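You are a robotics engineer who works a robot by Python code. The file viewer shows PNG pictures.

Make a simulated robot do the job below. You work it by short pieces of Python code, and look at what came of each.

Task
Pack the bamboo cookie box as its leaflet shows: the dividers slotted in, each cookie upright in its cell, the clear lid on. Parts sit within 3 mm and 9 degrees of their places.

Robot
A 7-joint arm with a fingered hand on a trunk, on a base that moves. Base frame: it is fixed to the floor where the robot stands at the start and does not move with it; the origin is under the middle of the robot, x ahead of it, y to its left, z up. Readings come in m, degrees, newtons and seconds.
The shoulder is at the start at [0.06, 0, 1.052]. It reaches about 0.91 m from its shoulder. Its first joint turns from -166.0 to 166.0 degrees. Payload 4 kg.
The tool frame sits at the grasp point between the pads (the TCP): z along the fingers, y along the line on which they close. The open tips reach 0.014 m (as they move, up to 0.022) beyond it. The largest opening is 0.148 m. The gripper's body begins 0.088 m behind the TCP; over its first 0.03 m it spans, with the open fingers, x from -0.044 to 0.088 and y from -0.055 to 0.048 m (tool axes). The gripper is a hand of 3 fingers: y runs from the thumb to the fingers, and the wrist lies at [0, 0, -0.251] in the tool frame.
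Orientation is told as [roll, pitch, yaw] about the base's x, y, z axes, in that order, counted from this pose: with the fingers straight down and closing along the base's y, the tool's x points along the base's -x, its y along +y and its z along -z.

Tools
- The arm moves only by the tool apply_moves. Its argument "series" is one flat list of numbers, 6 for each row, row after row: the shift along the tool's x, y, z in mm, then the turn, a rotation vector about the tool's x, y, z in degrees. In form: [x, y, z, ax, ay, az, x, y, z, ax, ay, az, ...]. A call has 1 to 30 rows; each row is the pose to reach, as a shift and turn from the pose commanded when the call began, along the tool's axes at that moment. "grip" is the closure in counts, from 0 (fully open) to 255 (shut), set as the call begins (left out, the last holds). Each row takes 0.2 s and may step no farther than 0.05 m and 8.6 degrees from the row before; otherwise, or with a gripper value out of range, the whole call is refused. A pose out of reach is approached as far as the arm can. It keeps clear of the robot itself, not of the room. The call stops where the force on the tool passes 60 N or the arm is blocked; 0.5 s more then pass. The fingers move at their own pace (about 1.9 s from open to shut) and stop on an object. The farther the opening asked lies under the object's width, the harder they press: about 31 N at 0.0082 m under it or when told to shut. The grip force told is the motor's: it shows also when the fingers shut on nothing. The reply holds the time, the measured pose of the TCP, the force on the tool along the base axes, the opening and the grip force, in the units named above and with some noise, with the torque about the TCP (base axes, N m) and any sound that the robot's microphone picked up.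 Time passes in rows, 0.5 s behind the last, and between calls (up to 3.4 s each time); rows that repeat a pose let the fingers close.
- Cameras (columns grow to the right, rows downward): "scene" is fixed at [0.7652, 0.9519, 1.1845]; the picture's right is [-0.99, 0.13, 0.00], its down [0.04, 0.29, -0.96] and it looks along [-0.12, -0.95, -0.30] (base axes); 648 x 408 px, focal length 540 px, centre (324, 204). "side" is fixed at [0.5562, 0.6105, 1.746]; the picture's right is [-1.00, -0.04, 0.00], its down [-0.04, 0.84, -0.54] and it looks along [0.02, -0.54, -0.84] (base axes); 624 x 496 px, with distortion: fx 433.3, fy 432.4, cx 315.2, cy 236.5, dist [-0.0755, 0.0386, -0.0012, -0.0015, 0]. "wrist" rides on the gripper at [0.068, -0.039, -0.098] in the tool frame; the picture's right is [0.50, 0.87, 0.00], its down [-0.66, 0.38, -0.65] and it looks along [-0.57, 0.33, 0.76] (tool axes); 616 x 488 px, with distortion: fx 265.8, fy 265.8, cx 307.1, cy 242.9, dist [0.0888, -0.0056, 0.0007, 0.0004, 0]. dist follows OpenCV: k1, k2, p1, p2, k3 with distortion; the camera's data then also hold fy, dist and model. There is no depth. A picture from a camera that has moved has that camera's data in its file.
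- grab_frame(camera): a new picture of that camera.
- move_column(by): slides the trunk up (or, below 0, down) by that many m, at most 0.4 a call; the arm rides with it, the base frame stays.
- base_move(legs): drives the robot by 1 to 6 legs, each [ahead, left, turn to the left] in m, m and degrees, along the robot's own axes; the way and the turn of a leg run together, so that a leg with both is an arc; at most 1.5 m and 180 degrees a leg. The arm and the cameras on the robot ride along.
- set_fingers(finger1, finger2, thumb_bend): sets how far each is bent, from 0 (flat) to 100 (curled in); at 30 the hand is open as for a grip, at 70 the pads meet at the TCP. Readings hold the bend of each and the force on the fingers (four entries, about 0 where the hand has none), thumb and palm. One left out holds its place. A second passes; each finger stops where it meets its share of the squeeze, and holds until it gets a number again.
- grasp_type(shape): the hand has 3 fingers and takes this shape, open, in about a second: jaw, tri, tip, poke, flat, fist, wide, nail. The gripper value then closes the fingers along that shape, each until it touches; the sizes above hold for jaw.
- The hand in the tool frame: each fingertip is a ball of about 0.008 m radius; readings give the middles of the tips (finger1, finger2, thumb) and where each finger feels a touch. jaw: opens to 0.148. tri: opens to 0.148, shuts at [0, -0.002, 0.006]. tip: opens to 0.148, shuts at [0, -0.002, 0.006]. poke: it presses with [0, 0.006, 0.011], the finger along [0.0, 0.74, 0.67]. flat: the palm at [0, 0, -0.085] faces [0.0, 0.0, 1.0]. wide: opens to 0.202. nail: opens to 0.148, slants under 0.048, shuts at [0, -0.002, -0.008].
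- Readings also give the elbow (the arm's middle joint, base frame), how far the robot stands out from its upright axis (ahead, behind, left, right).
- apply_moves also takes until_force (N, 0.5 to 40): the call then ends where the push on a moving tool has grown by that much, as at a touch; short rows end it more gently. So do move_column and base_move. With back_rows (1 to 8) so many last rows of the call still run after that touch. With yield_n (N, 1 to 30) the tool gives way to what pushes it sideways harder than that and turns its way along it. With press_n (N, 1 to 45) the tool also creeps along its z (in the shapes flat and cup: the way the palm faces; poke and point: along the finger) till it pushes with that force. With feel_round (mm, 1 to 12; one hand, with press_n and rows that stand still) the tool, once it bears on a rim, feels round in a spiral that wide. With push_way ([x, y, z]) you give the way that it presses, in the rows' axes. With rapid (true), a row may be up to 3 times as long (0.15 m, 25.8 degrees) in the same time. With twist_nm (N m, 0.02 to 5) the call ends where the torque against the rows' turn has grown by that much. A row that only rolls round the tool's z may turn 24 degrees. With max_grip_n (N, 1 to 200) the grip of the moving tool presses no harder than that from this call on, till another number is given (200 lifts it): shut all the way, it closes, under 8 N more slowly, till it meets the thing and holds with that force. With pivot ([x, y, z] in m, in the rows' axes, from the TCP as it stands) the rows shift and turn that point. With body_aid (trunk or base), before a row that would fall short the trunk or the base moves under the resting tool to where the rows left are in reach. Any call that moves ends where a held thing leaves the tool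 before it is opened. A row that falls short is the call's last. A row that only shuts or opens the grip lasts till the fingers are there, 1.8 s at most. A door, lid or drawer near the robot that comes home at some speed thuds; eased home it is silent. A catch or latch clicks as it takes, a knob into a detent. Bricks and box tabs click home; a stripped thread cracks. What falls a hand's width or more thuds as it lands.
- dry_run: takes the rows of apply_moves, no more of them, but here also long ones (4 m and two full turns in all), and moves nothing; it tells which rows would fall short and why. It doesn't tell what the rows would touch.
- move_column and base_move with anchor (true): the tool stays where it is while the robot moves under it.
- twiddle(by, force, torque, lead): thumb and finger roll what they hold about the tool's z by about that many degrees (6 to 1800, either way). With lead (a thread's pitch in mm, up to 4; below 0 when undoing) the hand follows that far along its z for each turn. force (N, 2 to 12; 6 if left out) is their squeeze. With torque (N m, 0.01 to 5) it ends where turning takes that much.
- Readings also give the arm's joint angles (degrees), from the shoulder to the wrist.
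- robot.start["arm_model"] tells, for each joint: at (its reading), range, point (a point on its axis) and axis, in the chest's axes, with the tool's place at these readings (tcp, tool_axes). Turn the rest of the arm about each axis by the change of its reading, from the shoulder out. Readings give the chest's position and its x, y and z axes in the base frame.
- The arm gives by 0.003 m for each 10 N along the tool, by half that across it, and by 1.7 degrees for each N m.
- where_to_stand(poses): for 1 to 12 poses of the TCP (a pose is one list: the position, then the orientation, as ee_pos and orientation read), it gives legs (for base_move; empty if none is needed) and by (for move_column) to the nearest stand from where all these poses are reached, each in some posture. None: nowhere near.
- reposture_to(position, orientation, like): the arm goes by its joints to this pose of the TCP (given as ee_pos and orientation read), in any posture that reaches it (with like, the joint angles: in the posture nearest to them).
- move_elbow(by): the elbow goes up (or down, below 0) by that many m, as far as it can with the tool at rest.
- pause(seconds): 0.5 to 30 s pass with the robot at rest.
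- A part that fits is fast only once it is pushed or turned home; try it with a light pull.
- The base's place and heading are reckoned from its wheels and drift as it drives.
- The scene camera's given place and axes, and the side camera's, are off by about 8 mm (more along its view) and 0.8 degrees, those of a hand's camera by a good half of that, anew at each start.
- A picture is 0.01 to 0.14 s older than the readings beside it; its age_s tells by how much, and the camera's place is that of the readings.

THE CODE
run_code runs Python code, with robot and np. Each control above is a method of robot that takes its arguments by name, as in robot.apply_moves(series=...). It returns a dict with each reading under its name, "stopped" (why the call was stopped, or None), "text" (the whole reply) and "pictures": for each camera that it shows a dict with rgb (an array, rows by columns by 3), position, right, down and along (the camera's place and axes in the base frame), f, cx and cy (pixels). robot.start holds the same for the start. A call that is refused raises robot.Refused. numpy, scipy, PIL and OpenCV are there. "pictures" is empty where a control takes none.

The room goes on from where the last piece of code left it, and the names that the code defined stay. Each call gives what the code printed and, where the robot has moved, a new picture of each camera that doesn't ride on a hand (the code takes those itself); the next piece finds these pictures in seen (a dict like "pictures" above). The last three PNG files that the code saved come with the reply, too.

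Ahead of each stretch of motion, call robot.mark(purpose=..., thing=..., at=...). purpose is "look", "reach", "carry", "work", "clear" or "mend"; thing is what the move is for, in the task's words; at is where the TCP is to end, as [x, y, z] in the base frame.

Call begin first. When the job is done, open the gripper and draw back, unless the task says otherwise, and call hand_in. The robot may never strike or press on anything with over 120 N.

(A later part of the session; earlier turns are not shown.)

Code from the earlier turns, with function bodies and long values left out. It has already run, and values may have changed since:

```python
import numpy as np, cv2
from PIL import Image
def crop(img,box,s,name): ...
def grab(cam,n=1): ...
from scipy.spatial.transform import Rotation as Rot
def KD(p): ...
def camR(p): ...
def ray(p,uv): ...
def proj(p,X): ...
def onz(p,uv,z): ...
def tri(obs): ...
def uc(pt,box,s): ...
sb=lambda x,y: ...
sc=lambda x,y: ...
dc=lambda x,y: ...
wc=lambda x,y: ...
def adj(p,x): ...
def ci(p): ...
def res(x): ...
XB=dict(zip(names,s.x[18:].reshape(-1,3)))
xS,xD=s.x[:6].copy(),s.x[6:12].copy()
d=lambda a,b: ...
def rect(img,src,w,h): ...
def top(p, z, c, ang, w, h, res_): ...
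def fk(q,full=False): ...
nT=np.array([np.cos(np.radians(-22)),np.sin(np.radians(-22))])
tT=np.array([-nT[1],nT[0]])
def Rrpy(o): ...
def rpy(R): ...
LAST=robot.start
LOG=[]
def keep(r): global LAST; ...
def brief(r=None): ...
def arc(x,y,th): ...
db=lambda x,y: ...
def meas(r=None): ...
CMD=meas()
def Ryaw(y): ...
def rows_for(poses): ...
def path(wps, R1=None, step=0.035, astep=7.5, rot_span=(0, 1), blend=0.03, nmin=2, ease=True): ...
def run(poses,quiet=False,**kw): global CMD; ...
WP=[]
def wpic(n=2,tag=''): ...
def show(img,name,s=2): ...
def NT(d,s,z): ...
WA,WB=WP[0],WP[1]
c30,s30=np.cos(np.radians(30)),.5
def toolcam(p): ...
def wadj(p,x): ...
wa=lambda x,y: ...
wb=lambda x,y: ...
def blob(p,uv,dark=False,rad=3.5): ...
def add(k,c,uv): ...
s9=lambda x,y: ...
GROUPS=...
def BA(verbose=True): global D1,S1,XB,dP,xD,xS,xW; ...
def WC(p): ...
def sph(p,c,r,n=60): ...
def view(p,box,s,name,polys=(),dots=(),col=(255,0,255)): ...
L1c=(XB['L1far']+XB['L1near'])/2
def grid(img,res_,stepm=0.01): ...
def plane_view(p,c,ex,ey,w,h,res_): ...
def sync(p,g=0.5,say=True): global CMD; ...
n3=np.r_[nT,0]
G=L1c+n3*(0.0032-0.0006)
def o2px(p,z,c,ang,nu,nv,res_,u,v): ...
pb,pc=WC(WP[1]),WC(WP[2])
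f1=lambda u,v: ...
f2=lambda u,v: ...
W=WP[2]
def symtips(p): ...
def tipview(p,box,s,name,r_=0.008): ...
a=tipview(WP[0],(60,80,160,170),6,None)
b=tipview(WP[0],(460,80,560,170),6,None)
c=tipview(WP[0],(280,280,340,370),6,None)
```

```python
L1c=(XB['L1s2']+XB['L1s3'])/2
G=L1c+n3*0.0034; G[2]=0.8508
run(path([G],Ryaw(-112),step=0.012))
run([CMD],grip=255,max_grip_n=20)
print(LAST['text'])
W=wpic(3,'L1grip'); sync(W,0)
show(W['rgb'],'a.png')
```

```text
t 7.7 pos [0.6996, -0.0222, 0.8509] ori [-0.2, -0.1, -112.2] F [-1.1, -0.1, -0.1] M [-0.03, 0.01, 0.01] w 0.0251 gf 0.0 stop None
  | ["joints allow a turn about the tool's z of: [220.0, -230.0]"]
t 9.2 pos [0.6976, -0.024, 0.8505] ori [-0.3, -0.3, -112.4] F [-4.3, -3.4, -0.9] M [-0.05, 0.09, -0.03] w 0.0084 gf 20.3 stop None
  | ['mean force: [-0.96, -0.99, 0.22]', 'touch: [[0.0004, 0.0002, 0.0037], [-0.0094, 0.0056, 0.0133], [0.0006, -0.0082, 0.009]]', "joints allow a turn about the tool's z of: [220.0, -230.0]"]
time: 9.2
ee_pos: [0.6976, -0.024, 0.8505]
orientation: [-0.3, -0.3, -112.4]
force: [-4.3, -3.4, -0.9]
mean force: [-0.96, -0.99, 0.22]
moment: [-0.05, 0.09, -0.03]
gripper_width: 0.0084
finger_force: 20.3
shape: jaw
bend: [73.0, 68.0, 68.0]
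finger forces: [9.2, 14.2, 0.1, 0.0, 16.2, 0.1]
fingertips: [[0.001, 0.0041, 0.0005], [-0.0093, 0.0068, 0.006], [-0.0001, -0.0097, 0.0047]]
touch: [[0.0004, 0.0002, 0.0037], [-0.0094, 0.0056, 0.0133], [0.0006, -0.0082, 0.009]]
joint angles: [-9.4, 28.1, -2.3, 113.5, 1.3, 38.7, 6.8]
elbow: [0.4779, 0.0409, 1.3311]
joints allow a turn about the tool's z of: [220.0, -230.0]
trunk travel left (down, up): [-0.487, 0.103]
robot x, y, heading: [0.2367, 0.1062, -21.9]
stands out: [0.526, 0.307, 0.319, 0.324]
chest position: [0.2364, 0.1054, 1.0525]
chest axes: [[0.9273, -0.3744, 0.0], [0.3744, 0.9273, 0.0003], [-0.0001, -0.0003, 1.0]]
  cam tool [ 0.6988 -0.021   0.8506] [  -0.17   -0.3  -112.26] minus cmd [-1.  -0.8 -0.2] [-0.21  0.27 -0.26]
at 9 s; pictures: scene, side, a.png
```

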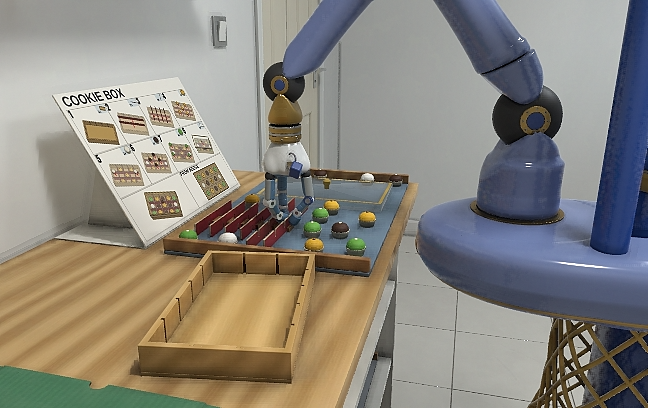

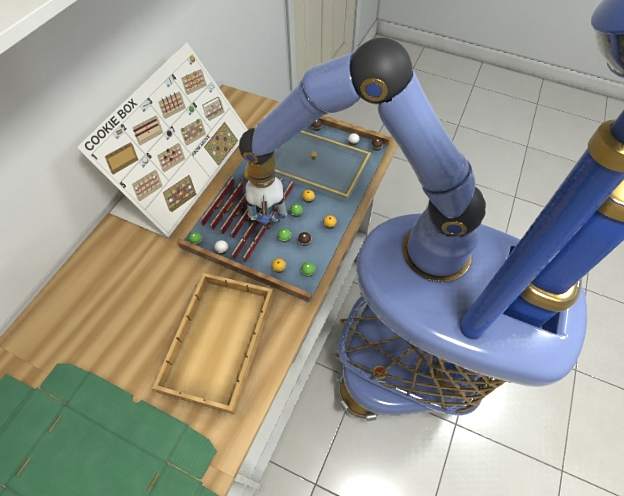

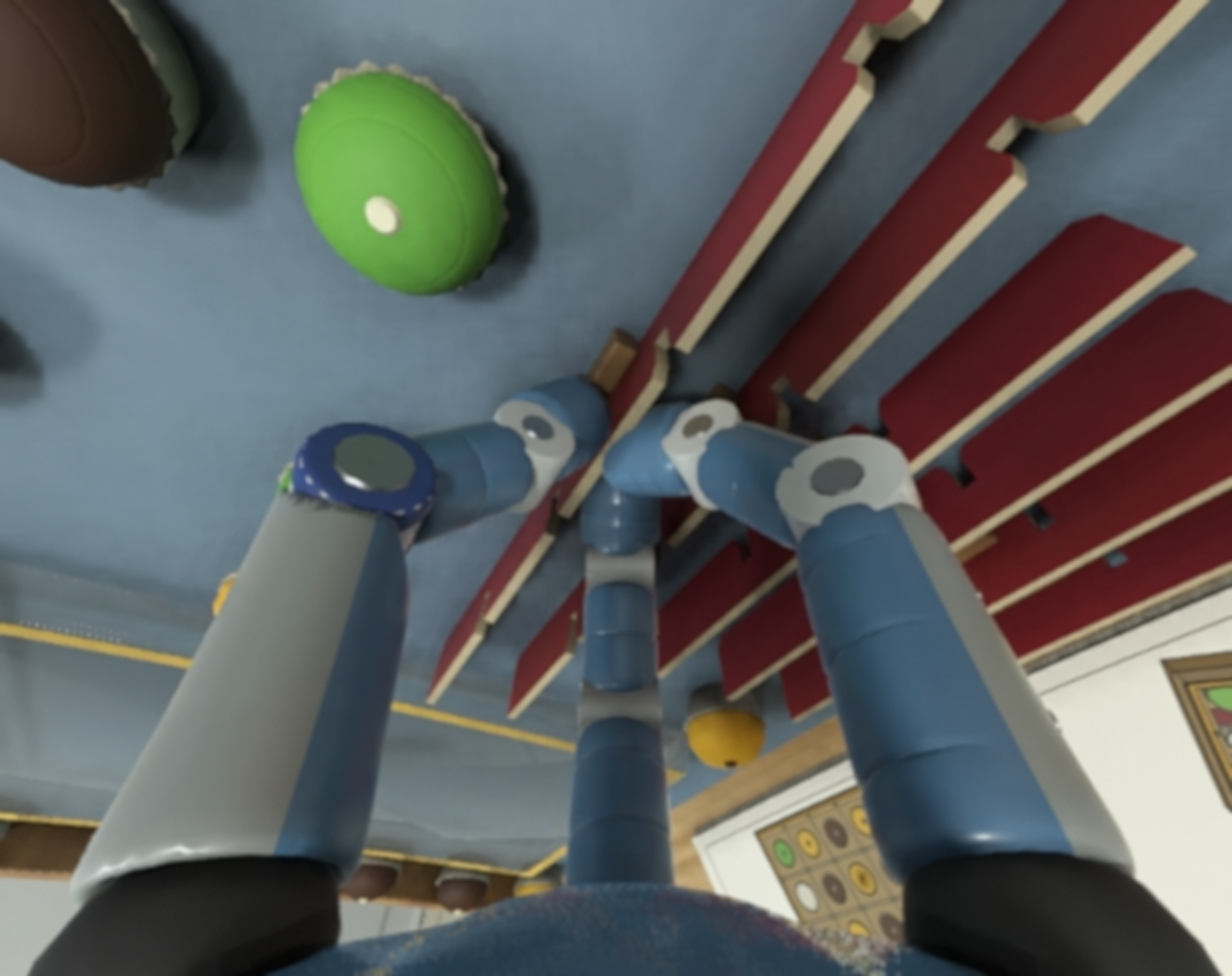

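```python
W=WP[-1];t,R=toolcam(W);q=WC(W)
L=np.array([XB['L1far'],XB['L1near']]);ln=np.linspace(L[0],L[1],40)
view(q,(230,140,400,290),7,'a.png',[sph(q,t+R@x,0.008) for x in W['tips']]+[proj(q,ln+n3*0.0015),proj(q,ln-n3*0.0015)])
S=grab('scene',4)
view(adj(S,xS),(235,165,335,255),11,'b.png',[sph(adj(S,xS),t+R@x,0.008) for x in W['tips']],[proj(adj(S,xS),L)])
Image.fromarray(grid(top(q,L1c[2],L1c[:2],-112,0.28,0.16,0.0002),0.0002)).save('c.png')
```

```text
at 9 s; pictures: a.png, b.png, c.png
```

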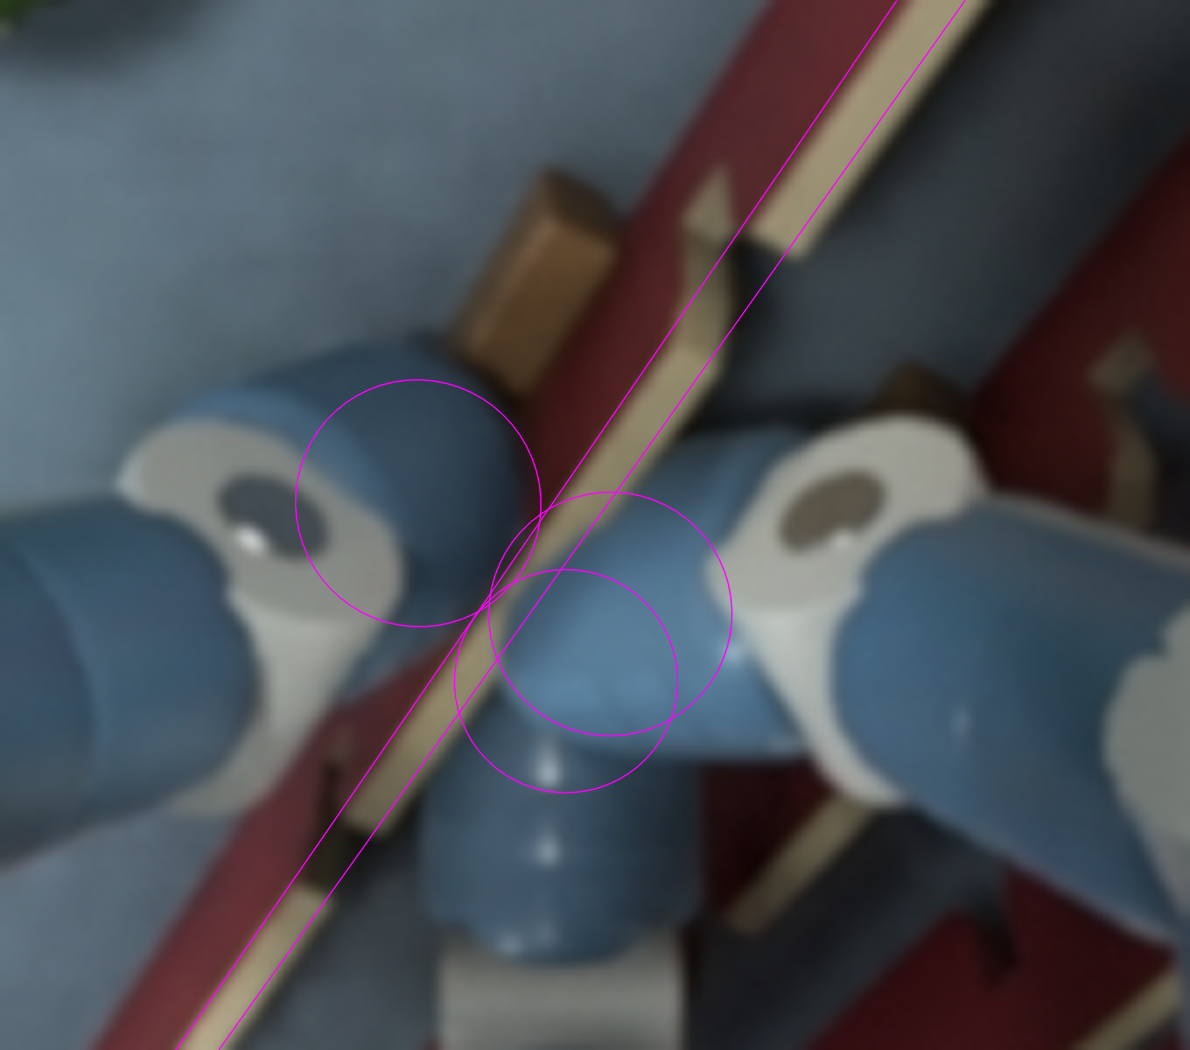

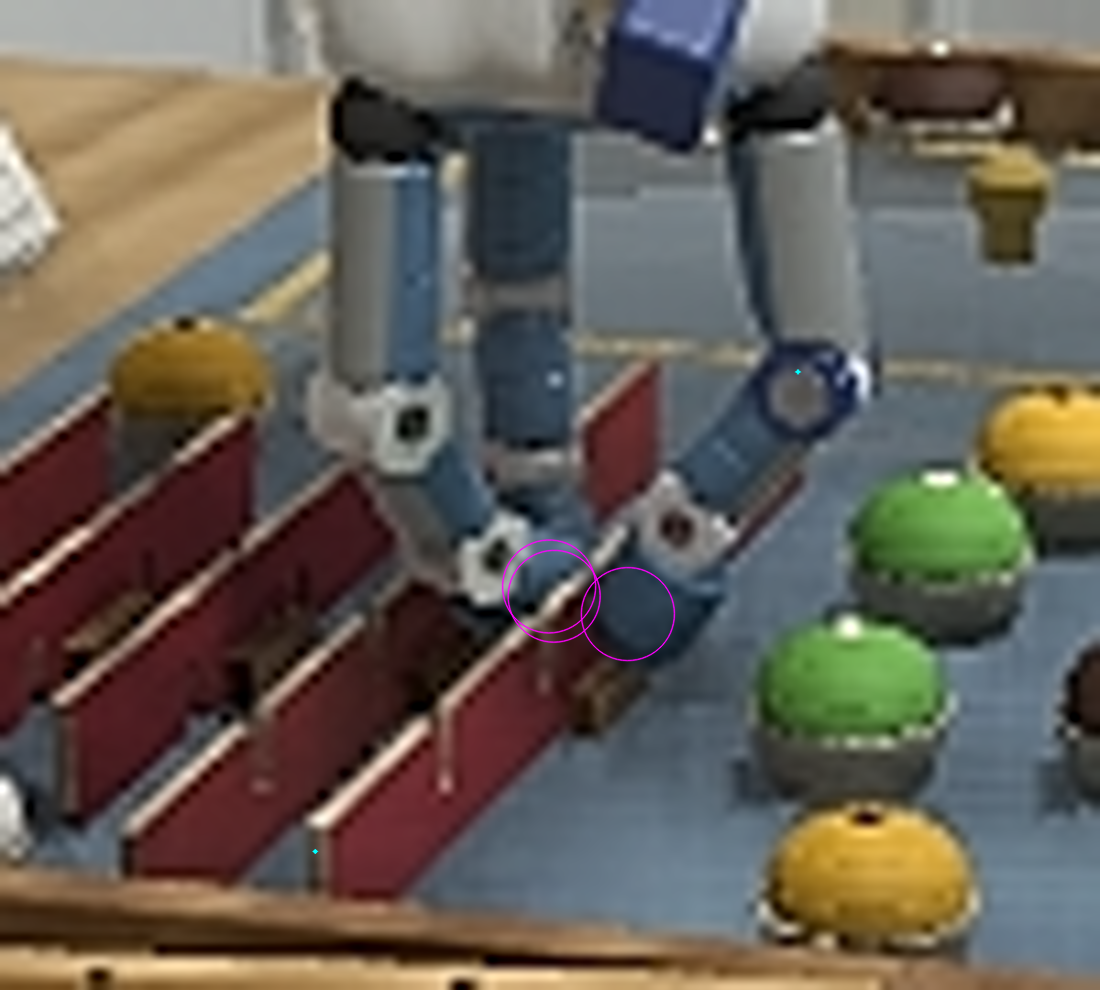

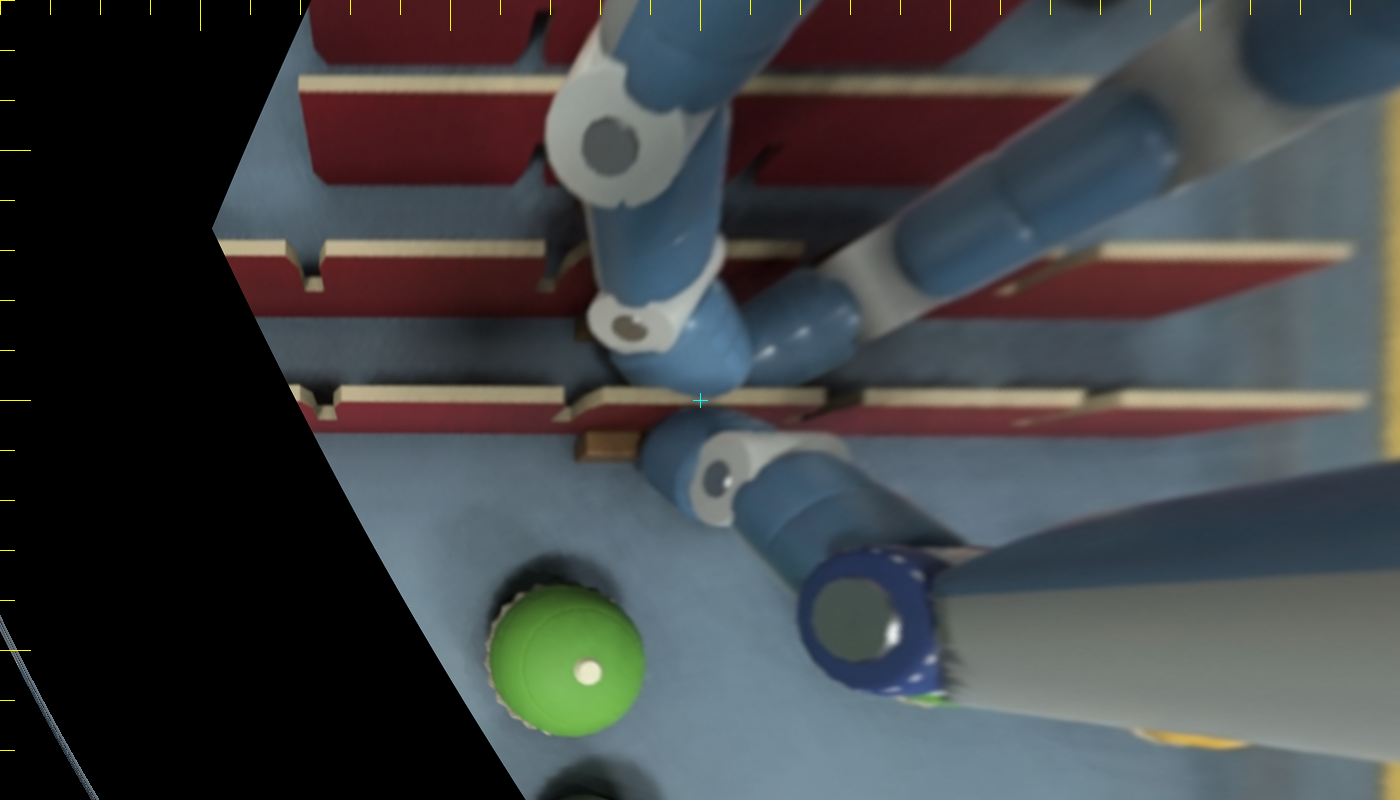

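```python
robot.mark(purpose='mend',thing='long divider',at=G.tolist())
run([CMD],grip=220)
print(LAST['fingertips'],LAST['finger forces'])
W=wpic(3,'L1open'); sync(W,0)
q=WC(W)
Image.fromarray(grid(top(q,L1c[2],L1c[:2],-112,0.28,0.16,0.0002),0.0002)).save('c.png')
```

```text
t 11.2 pos [0.6976, -0.0241, 0.8516] ori [-0.3, -0.2, -112.4] F [-0.8, -0.5, 3.7] M [0.05, -0.01, -0.01] w 0.0224 gf 0.0 stop None
  | ['mean force: [-0.73, -1.6, 0.99]', 'touch: [[0.016, 0.0037, 0.0137], -, -]', "joints allow a turn about the tool's z of: [220.0, -230.0]"]
[[0.0162, 0.0099, 0.0056], [-0.0156, 0.0092, 0.0056], [-0.0004, -0.0172, 0.0049]] [2.7, 0.0, 0.0, 0.0, 0.0, 0.0]
  cam tool [ 0.6969 -0.0226  0.8494] [  -0.16   -0.16 -112.36] minus cmd [-2.9 -2.4 -1.4] [-0.09  0.21 -0.36]
at 11 s; pictures: scene, side, c.png
```

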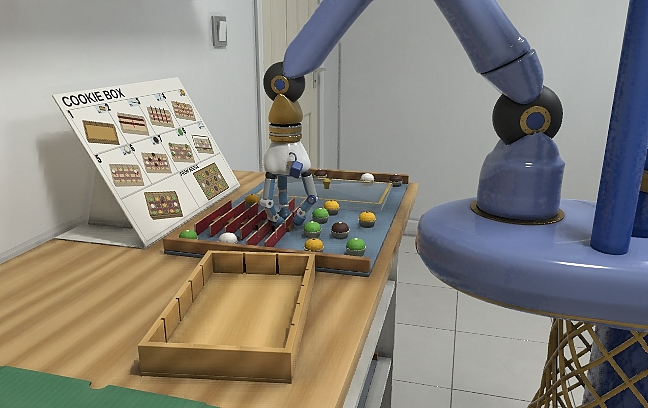

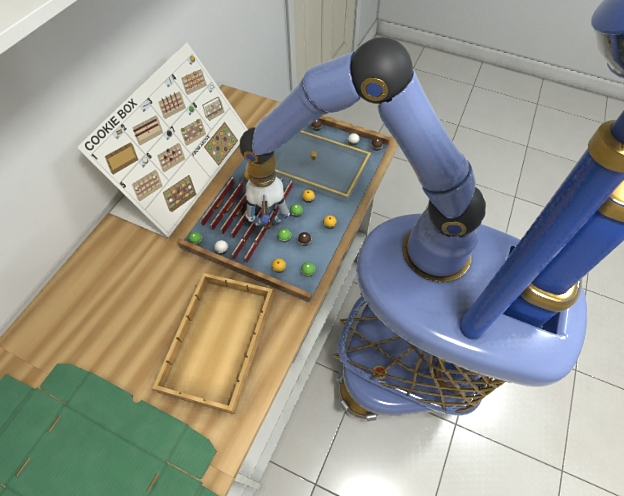

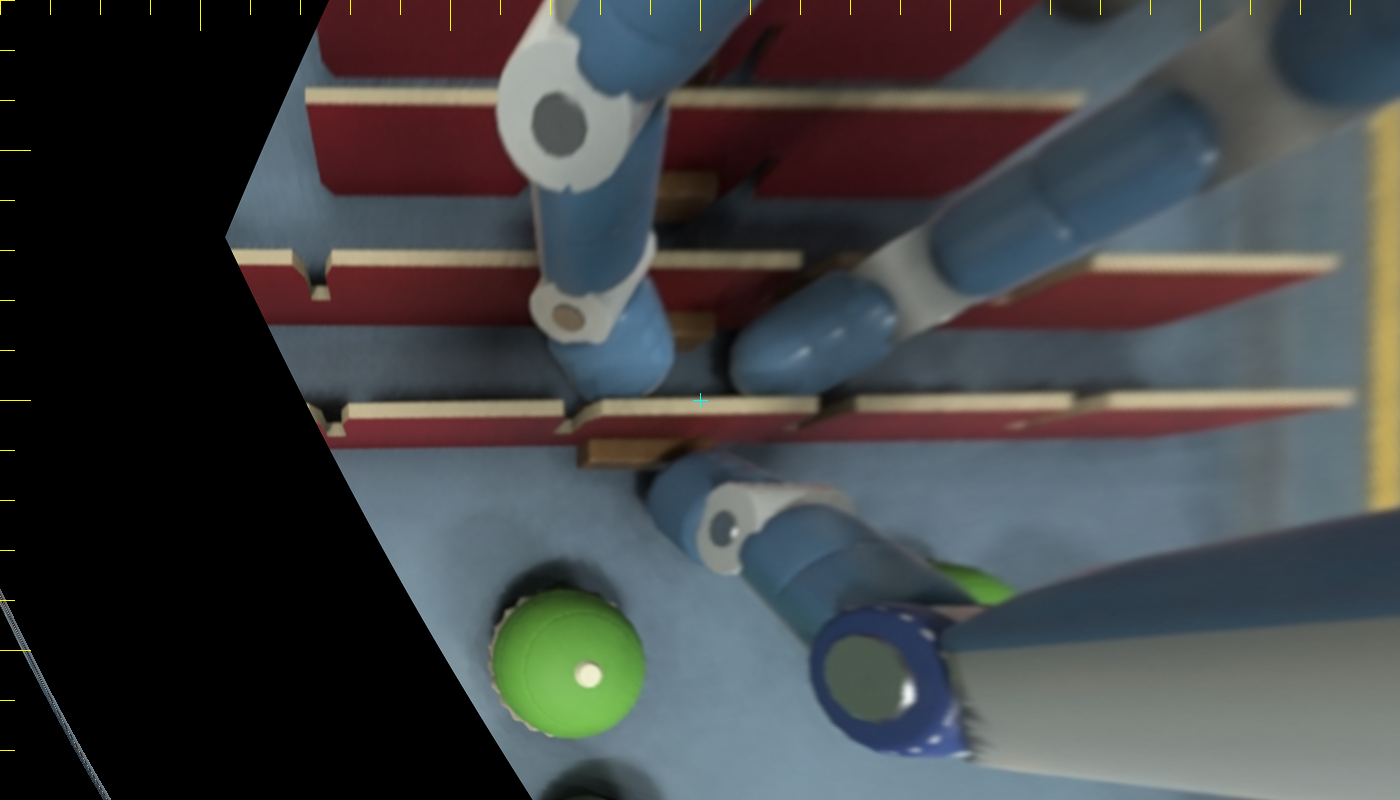

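```python
def fkpose(r):
    p,T=fk(np.array(r['joint angles'])); C=np.array(r['chest axes']).T
    return C@p+np.array(r['chest position']),C@T
for r in LOG[1:]:
    p,T=fkpose(r); print(r['time'],r['ee_pos'],r['orientation'],np.round(p,4),np.round(rpy(T),2),r['chest position'],r['joint angles'])
for p in WP[1:]:
    t,R=toolcam(p); print(p['tag'],np.round(t,4),np.round(rpy(R),2))
a=cv2.cvtColor(WP[3]['rgb'],cv2.COLOR_RGB2GRAY);b=cv2.cvtColor(WP[4]['rgb'],cv2.COLOR_RGB2GRAY)
p0=np.float32([[191,107],[597,126],[550,108],[540,62],[256,357],[365,381],[588,332],[200,352]]).reshape(-1,1,2)
p1,st,er=cv2.calcOpticalFlowPyrLK(a,b,p0,None,winSize=(15,15),maxLevel=1); print(np.round((p1-p0)[:,0],2))
print(CMD[0],rpy(CMD[1]))
```

```text
5.5 [0.6885, -0.0423, 0.95] [-0.1, -0.3, -112.0] [ 0.6886 -0.0402  0.9504] [ 4.0000e-02 -4.0000e-02 -1.1198e+02] [0.2366, 0.1058, 1.0525] [-7.4, 17.0, -3.2, 109.5, 1.1, 53.5, 3.7]
6.9 [0.6987, -0.0192, 0.8726] [-0.2, -0.1, -112.2] [ 0.6995 -0.0183  0.873 ] [-1.7000e-01 -1.0000e-01 -1.1232e+02] [0.2368, 0.1058, 1.0525] [-9.8, 25.5, -2.2, 112.8, 1.3, 41.9, 7.2]
7.7 [0.6996, -0.0222, 0.8509] [-0.2, -0.1, -112.2] [ 0.7002 -0.0207  0.8518] [-7.0000e-02 -6.0000e-02 -1.1229e+02] [0.2368, 0.1058, 1.0525] [-9.4, 28.1, -2.1, 113.3, 1.5, 38.7, 6.7]
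9.2 [0.6976, -0.024, 0.8505] [-0.3, -0.3, -112.4] [ 0.6976 -0.0229  0.8511] [  -0.23   -0.28 -112.43] [0.2364, 0.1054, 1.0525] [-9.4, 28.1, -2.3, 113.5, 1.3, 38.7, 6.8]
11.2 [0.6976, -0.0241, 0.8516] [-0.3, -0.2, -112.4] [ 0.6968 -0.0241  0.8515] [  -0.24   -0.23 -112.49] [0.2365, 0.1058, 1.0525] [-9.1, 28.0, -2.3, 113.6, 1.4, 38.7, 6.5]
overL1 [ 0.6885 -0.0397  0.9489] [ 7.0000e-02 -0.0000e+00 -1.1189e+02]
L1near [ 0.6998 -0.0182  0.8727] [  -0.17   -0.12 -112.31]
L1grip [ 0.6988 -0.021   0.8506] [  -0.17   -0.3  -112.26]
L1open [ 0.6969 -0.0226  0.8494] [  -0.16   -0.16 -112.36]
[[  2.37  -4.12]
 [  4.21  -4.16]
 [  3.04  -3.3 ]
 [  4.32  -4.8 ]
 [  0.96  -1.22]
 [  1.02  -1.14]
 [  1.67  -1.34]
 [-11.91  -4.01]]
[ 0.69981962 -0.02017647  0.8508    ] [   0.    0. -112.]
at 11 s; pictures: none, as the robot has not moved
```

```python
def best(p=None):
    # blend of the three pose readings
    a,Ra=meas(); b,Rb=fkpose(LAST); ps=[a,b]; Rs=[Ra,Rb]
    if p is not None:
        c,Rc=toolcam(p); ps.append(c); Rs.append(Rc)
    return np.mean(ps,axis=0),Rot.from_matrix(np.array(Rs)).mean().as_matrix()
CMD=best(WP[-1])
P_=(CMD[0]+[0,0,0.0015],CMD[1])
run([P_,P_,P_],grip=245,max_grip_n=12)
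print(LAST['fingertips'],LAST['finger forces'],LAST['bend'])
W=wpic(3,'L1grip2'); sync(W,0); print(fkpose(LAST)[0])
q=WC(W);t,R=toolcam(W)
view(q,(230,140,400,290),7,'a.png',[sph(q,t+R@x,0.008) for x in W['tips']])
Image.fromarray(grid(top(q,L1c[2],L1c[:2],-112,0.28,0.16,0.0002),0.0002)).save('c.png')
```

```text
t 12.3 pos [0.6996, -0.0213, 0.8525] ori [0.3, 0.0, -111.8] F [-0.9, 0.7, 0.5] M [0.03, 0.0, 0.02] w 0.0102 gf 12.5 stop None
  | ['mean force: [-0.31, 0.34, 0.14]', 'touch: [-, [-0.0034, 0.0007, 0.003], [-0.0001, -0.0052, 0.0043]]', "joints allow a turn about the tool's z of: [220.0, -230.0]"]
[[0.0059, 0.0043, 0.003], [-0.0056, 0.0038, 0.0033], [0.0003, -0.0113, 0.0058]] [0.1, 7.3, 0.0, 0.0, 8.4, 0.0] [71.0, 71.0, 67.0]
  cam tool [ 0.6989 -0.02    0.853 ] [ 2.1000e-01 -9.0000e-02 -1.1183e+02] minus cmd [1.8 3.6 0.6] [-0.07 -0.45  0.59]
[ 0.69975795 -0.02108966  0.85326822]
at 12 s; pictures: scene, side, a.png, c.png
```

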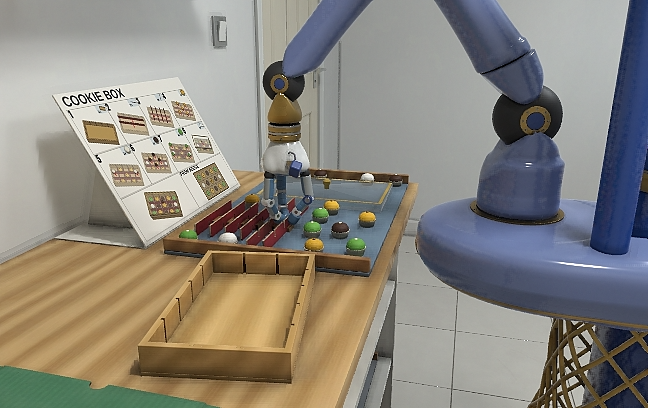

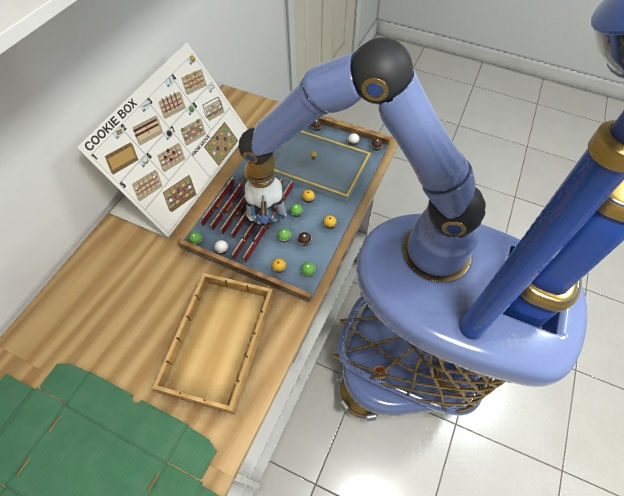

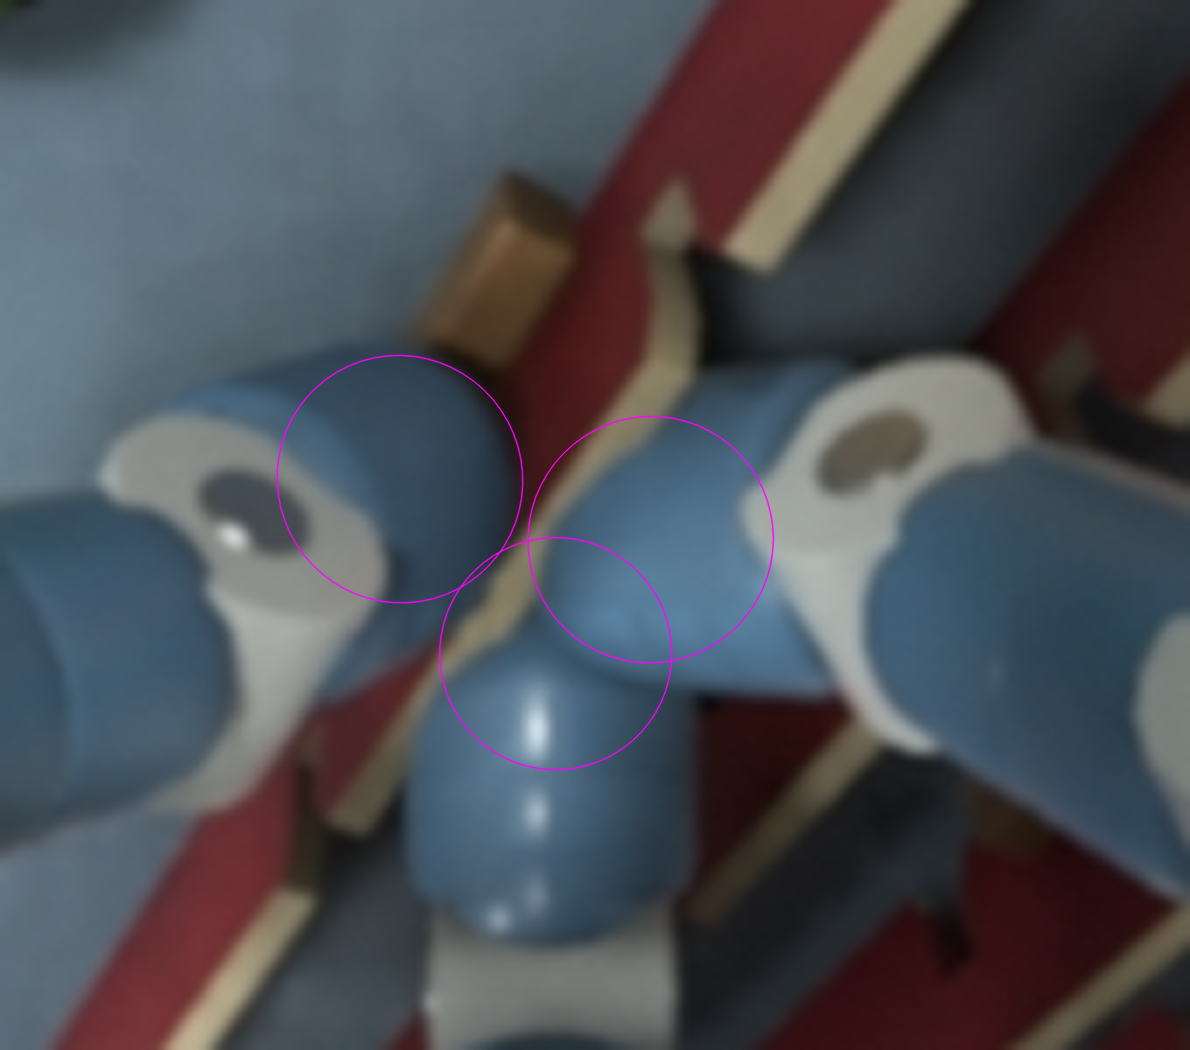

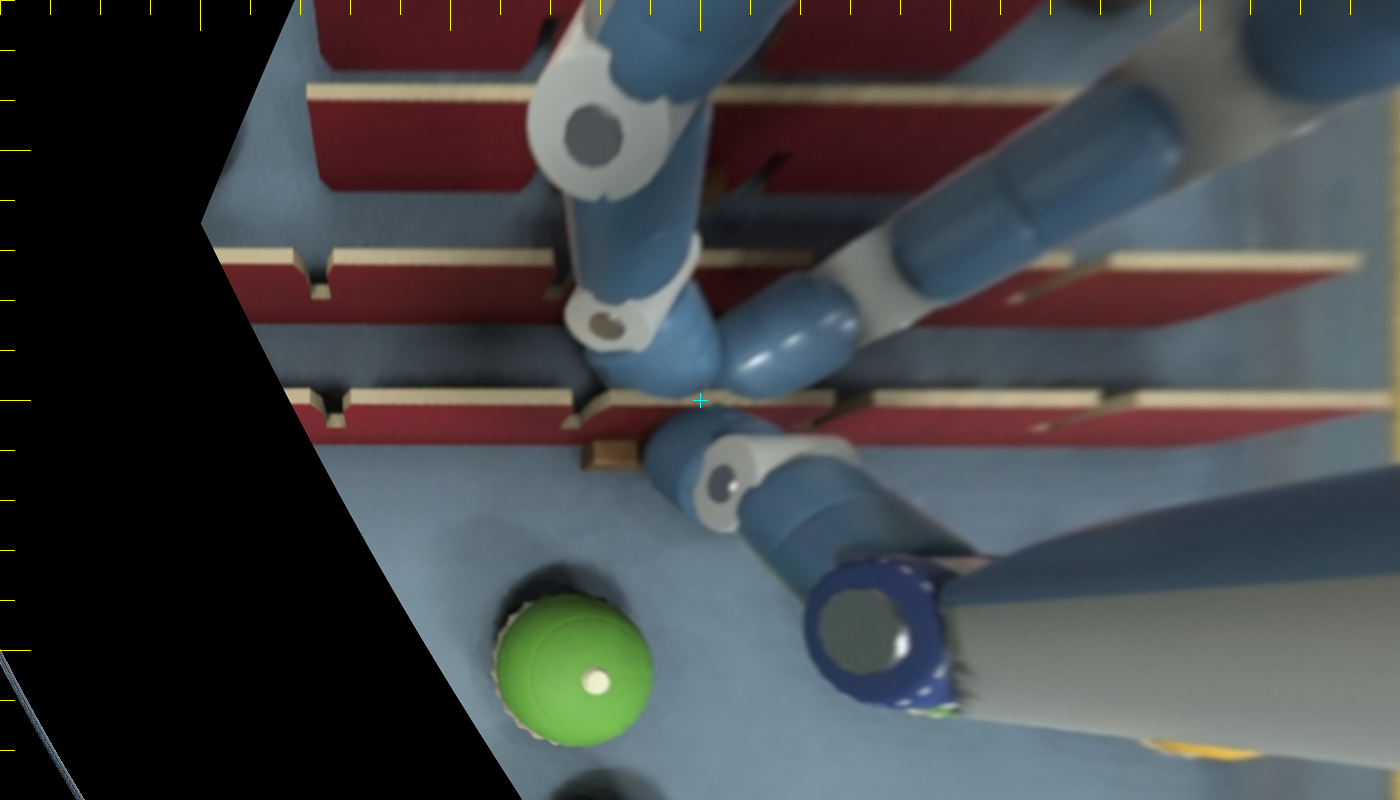

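```python
CMD=(G+[0,0,0.0015],Ryaw(-112))
bx=np.array([XB[k] for k in ['boxFL','boxFR','boxNL','boxNR']]); BC=bx.mean(0); print(BC)
robot.mark(purpose='carry',thing='long divider',at=[float(BC[0]+0.026),float(BC[1]-0.005),0.85])
run(path([CMD[0]+[0,0,0.05]],step=0.014))
print(LAST['fingertips'],LAST['finger forces'],LAST['bend'])
W=wpic(3,'L1lift'); sync(W,0); print(fkpose(LAST)[0])
q=WC(W);t,R=toolcam(W)
show(W['rgb'],'a.png')
S=grab('scene',4)
view(S,(235,135,335,255),9,'b.png')
```

```text
[0.77902157 0.2952624  0.85769395]
t 13.7 pos [0.7002, -0.0213, 0.9047] ori [0.4, 0.0, -111.8] F [0.2, -0.1, -0.1] M [0.0, -0.04, 0.01] w 0.0098 gf 11.8 stop None
  | ['touch: [-, -, [0.0004, -0.0046, 0.0043]]', "joints allow a turn about the tool's z of: [220.0, -230.0]"]
[[0.0059, 0.0043, 0.003], [-0.0056, 0.0038, 0.0033], [0.0003, -0.0113, 0.0058]] [0.0, 0.0, 0.0, 0.0, 8.5, 0.1] [71.0, 71.0, 67.0]
  cam tool [ 0.7004 -0.0201  0.9042] [   0.28   -0.14 -111.81] minus cmd [0.6 0.1 1.9] [-0.23 -0.21  0.19]
[ 0.70083963 -0.0203049   0.90479373]
at 14 s; pictures: scene, side, a.png, b.png
```

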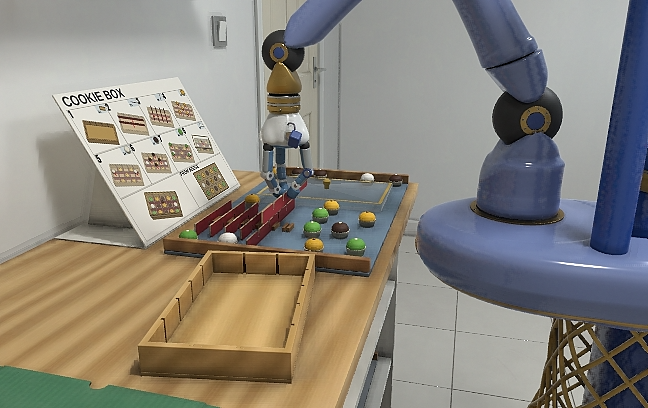

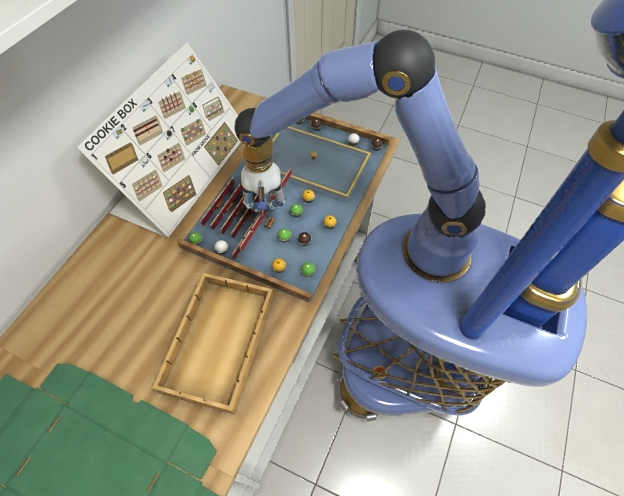

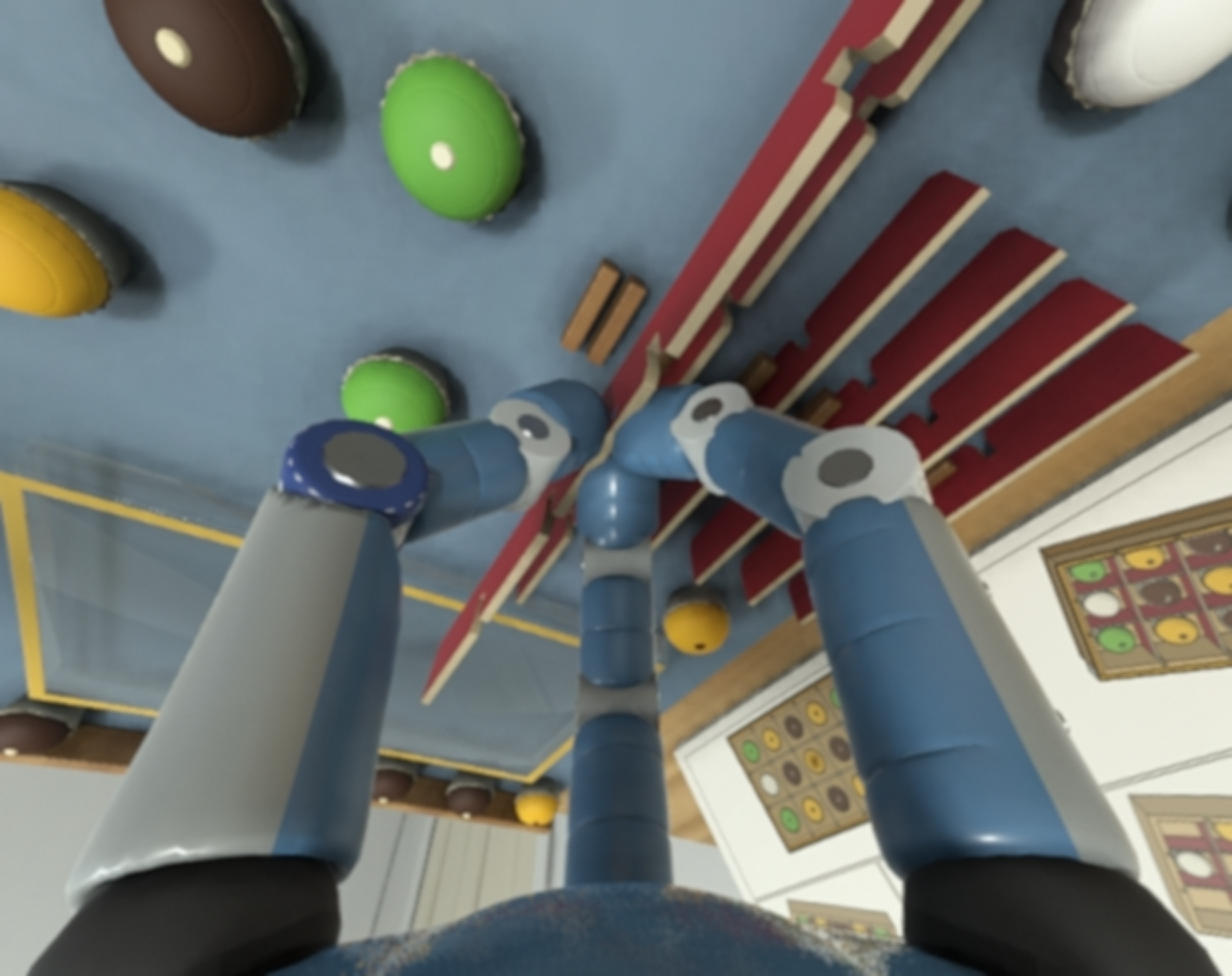

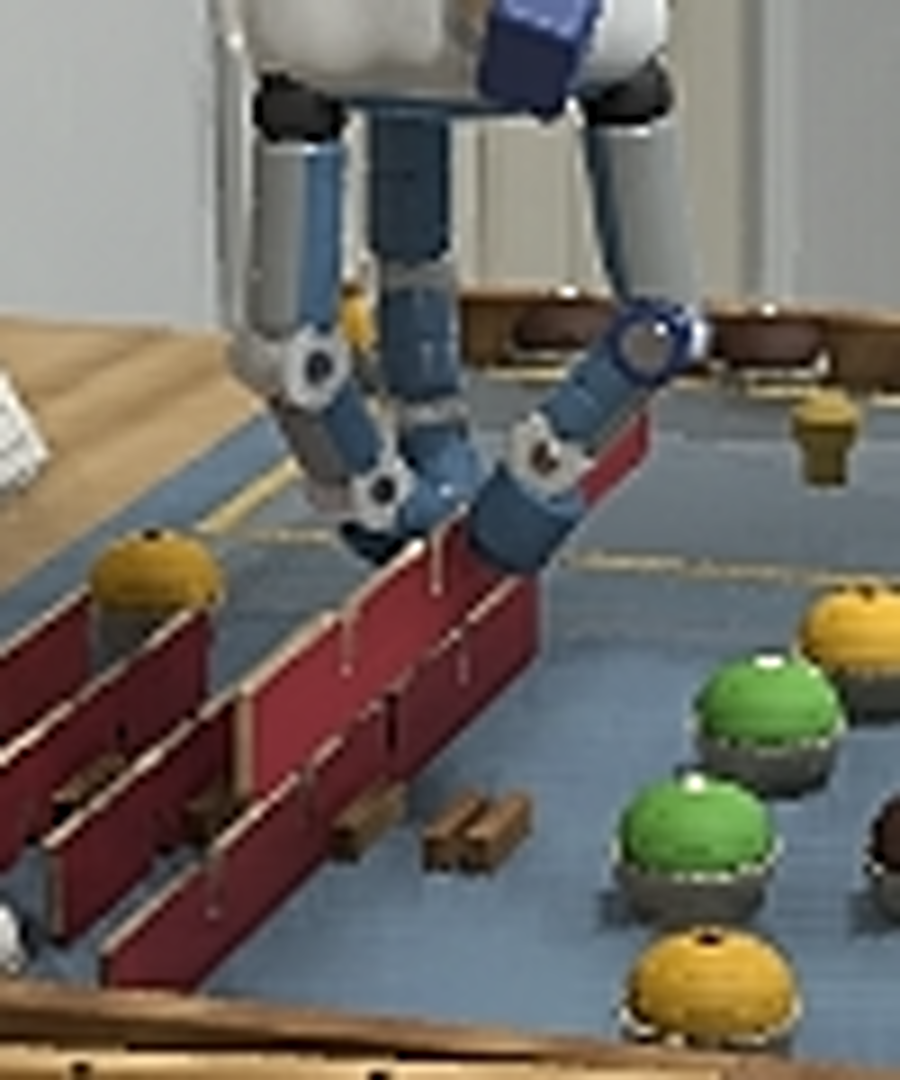

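```python
bang=78.0
eu=np.array([np.cos(np.radians(bang)),np.sin(np.radians(bang)),0]); ev=np.array([eu[1],-eu[0],0])
T=BC+ev*(0.026+0.002); T[2]=0.905
mid=(CMD[0]+T)/2; mid[2]=0.925
run(path([mid,T],Ryaw(-102),step=0.03,blend=0.15))
print(LAST['fingertips'],LAST['finger forces'],LAST['bend'])
W=wpic(3,'L1box'); sync(W,0); print(fkpose(LAST)[0])
show(W['rgb'],'a.png')
S=grab('scene',4);D=grab('side',4)
view(S,(125,200,335,395),6,'b.png')
Image.fromarray(grid(top(WC(W),BC[2],BC[:2],-102,0.3,0.2,0.0002),0.0002)).save('c.png')
```

```text
t 17.0 pos [0.8078, 0.2901, 0.9052] ori [-0.1, 0.0, -101.9] F [-0.4, 0.2, -0.4] M [0.02, 0.0, -0.01] w 0.0082 gf 10.4 stop None
  | ['touch: [-, -, [-0.0007, -0.0046, 0.0057]]', "joints allow a turn about the tool's z of: [170.0, -240.0]"]
[[0.0059, 0.0043, 0.003], [-0.0056, 0.0038, 0.0033], [0.0003, -0.0102, 0.0052]] [0.1, 0.1, 0.0, 0.0, 8.1, 0.0] [71.0, 71.0, 68.0]
  cam tool [0.8067 0.2906 0.9066] [-6.0000e-02  4.0000e-02 -1.0193e+02] minus cmd [0.3 1.2 1.6] [0.05 0.05 0.07]
[0.80688689 0.29087696 0.90694589]
at 17 s; pictures: scene, side, a.png, b.png, c.png
```

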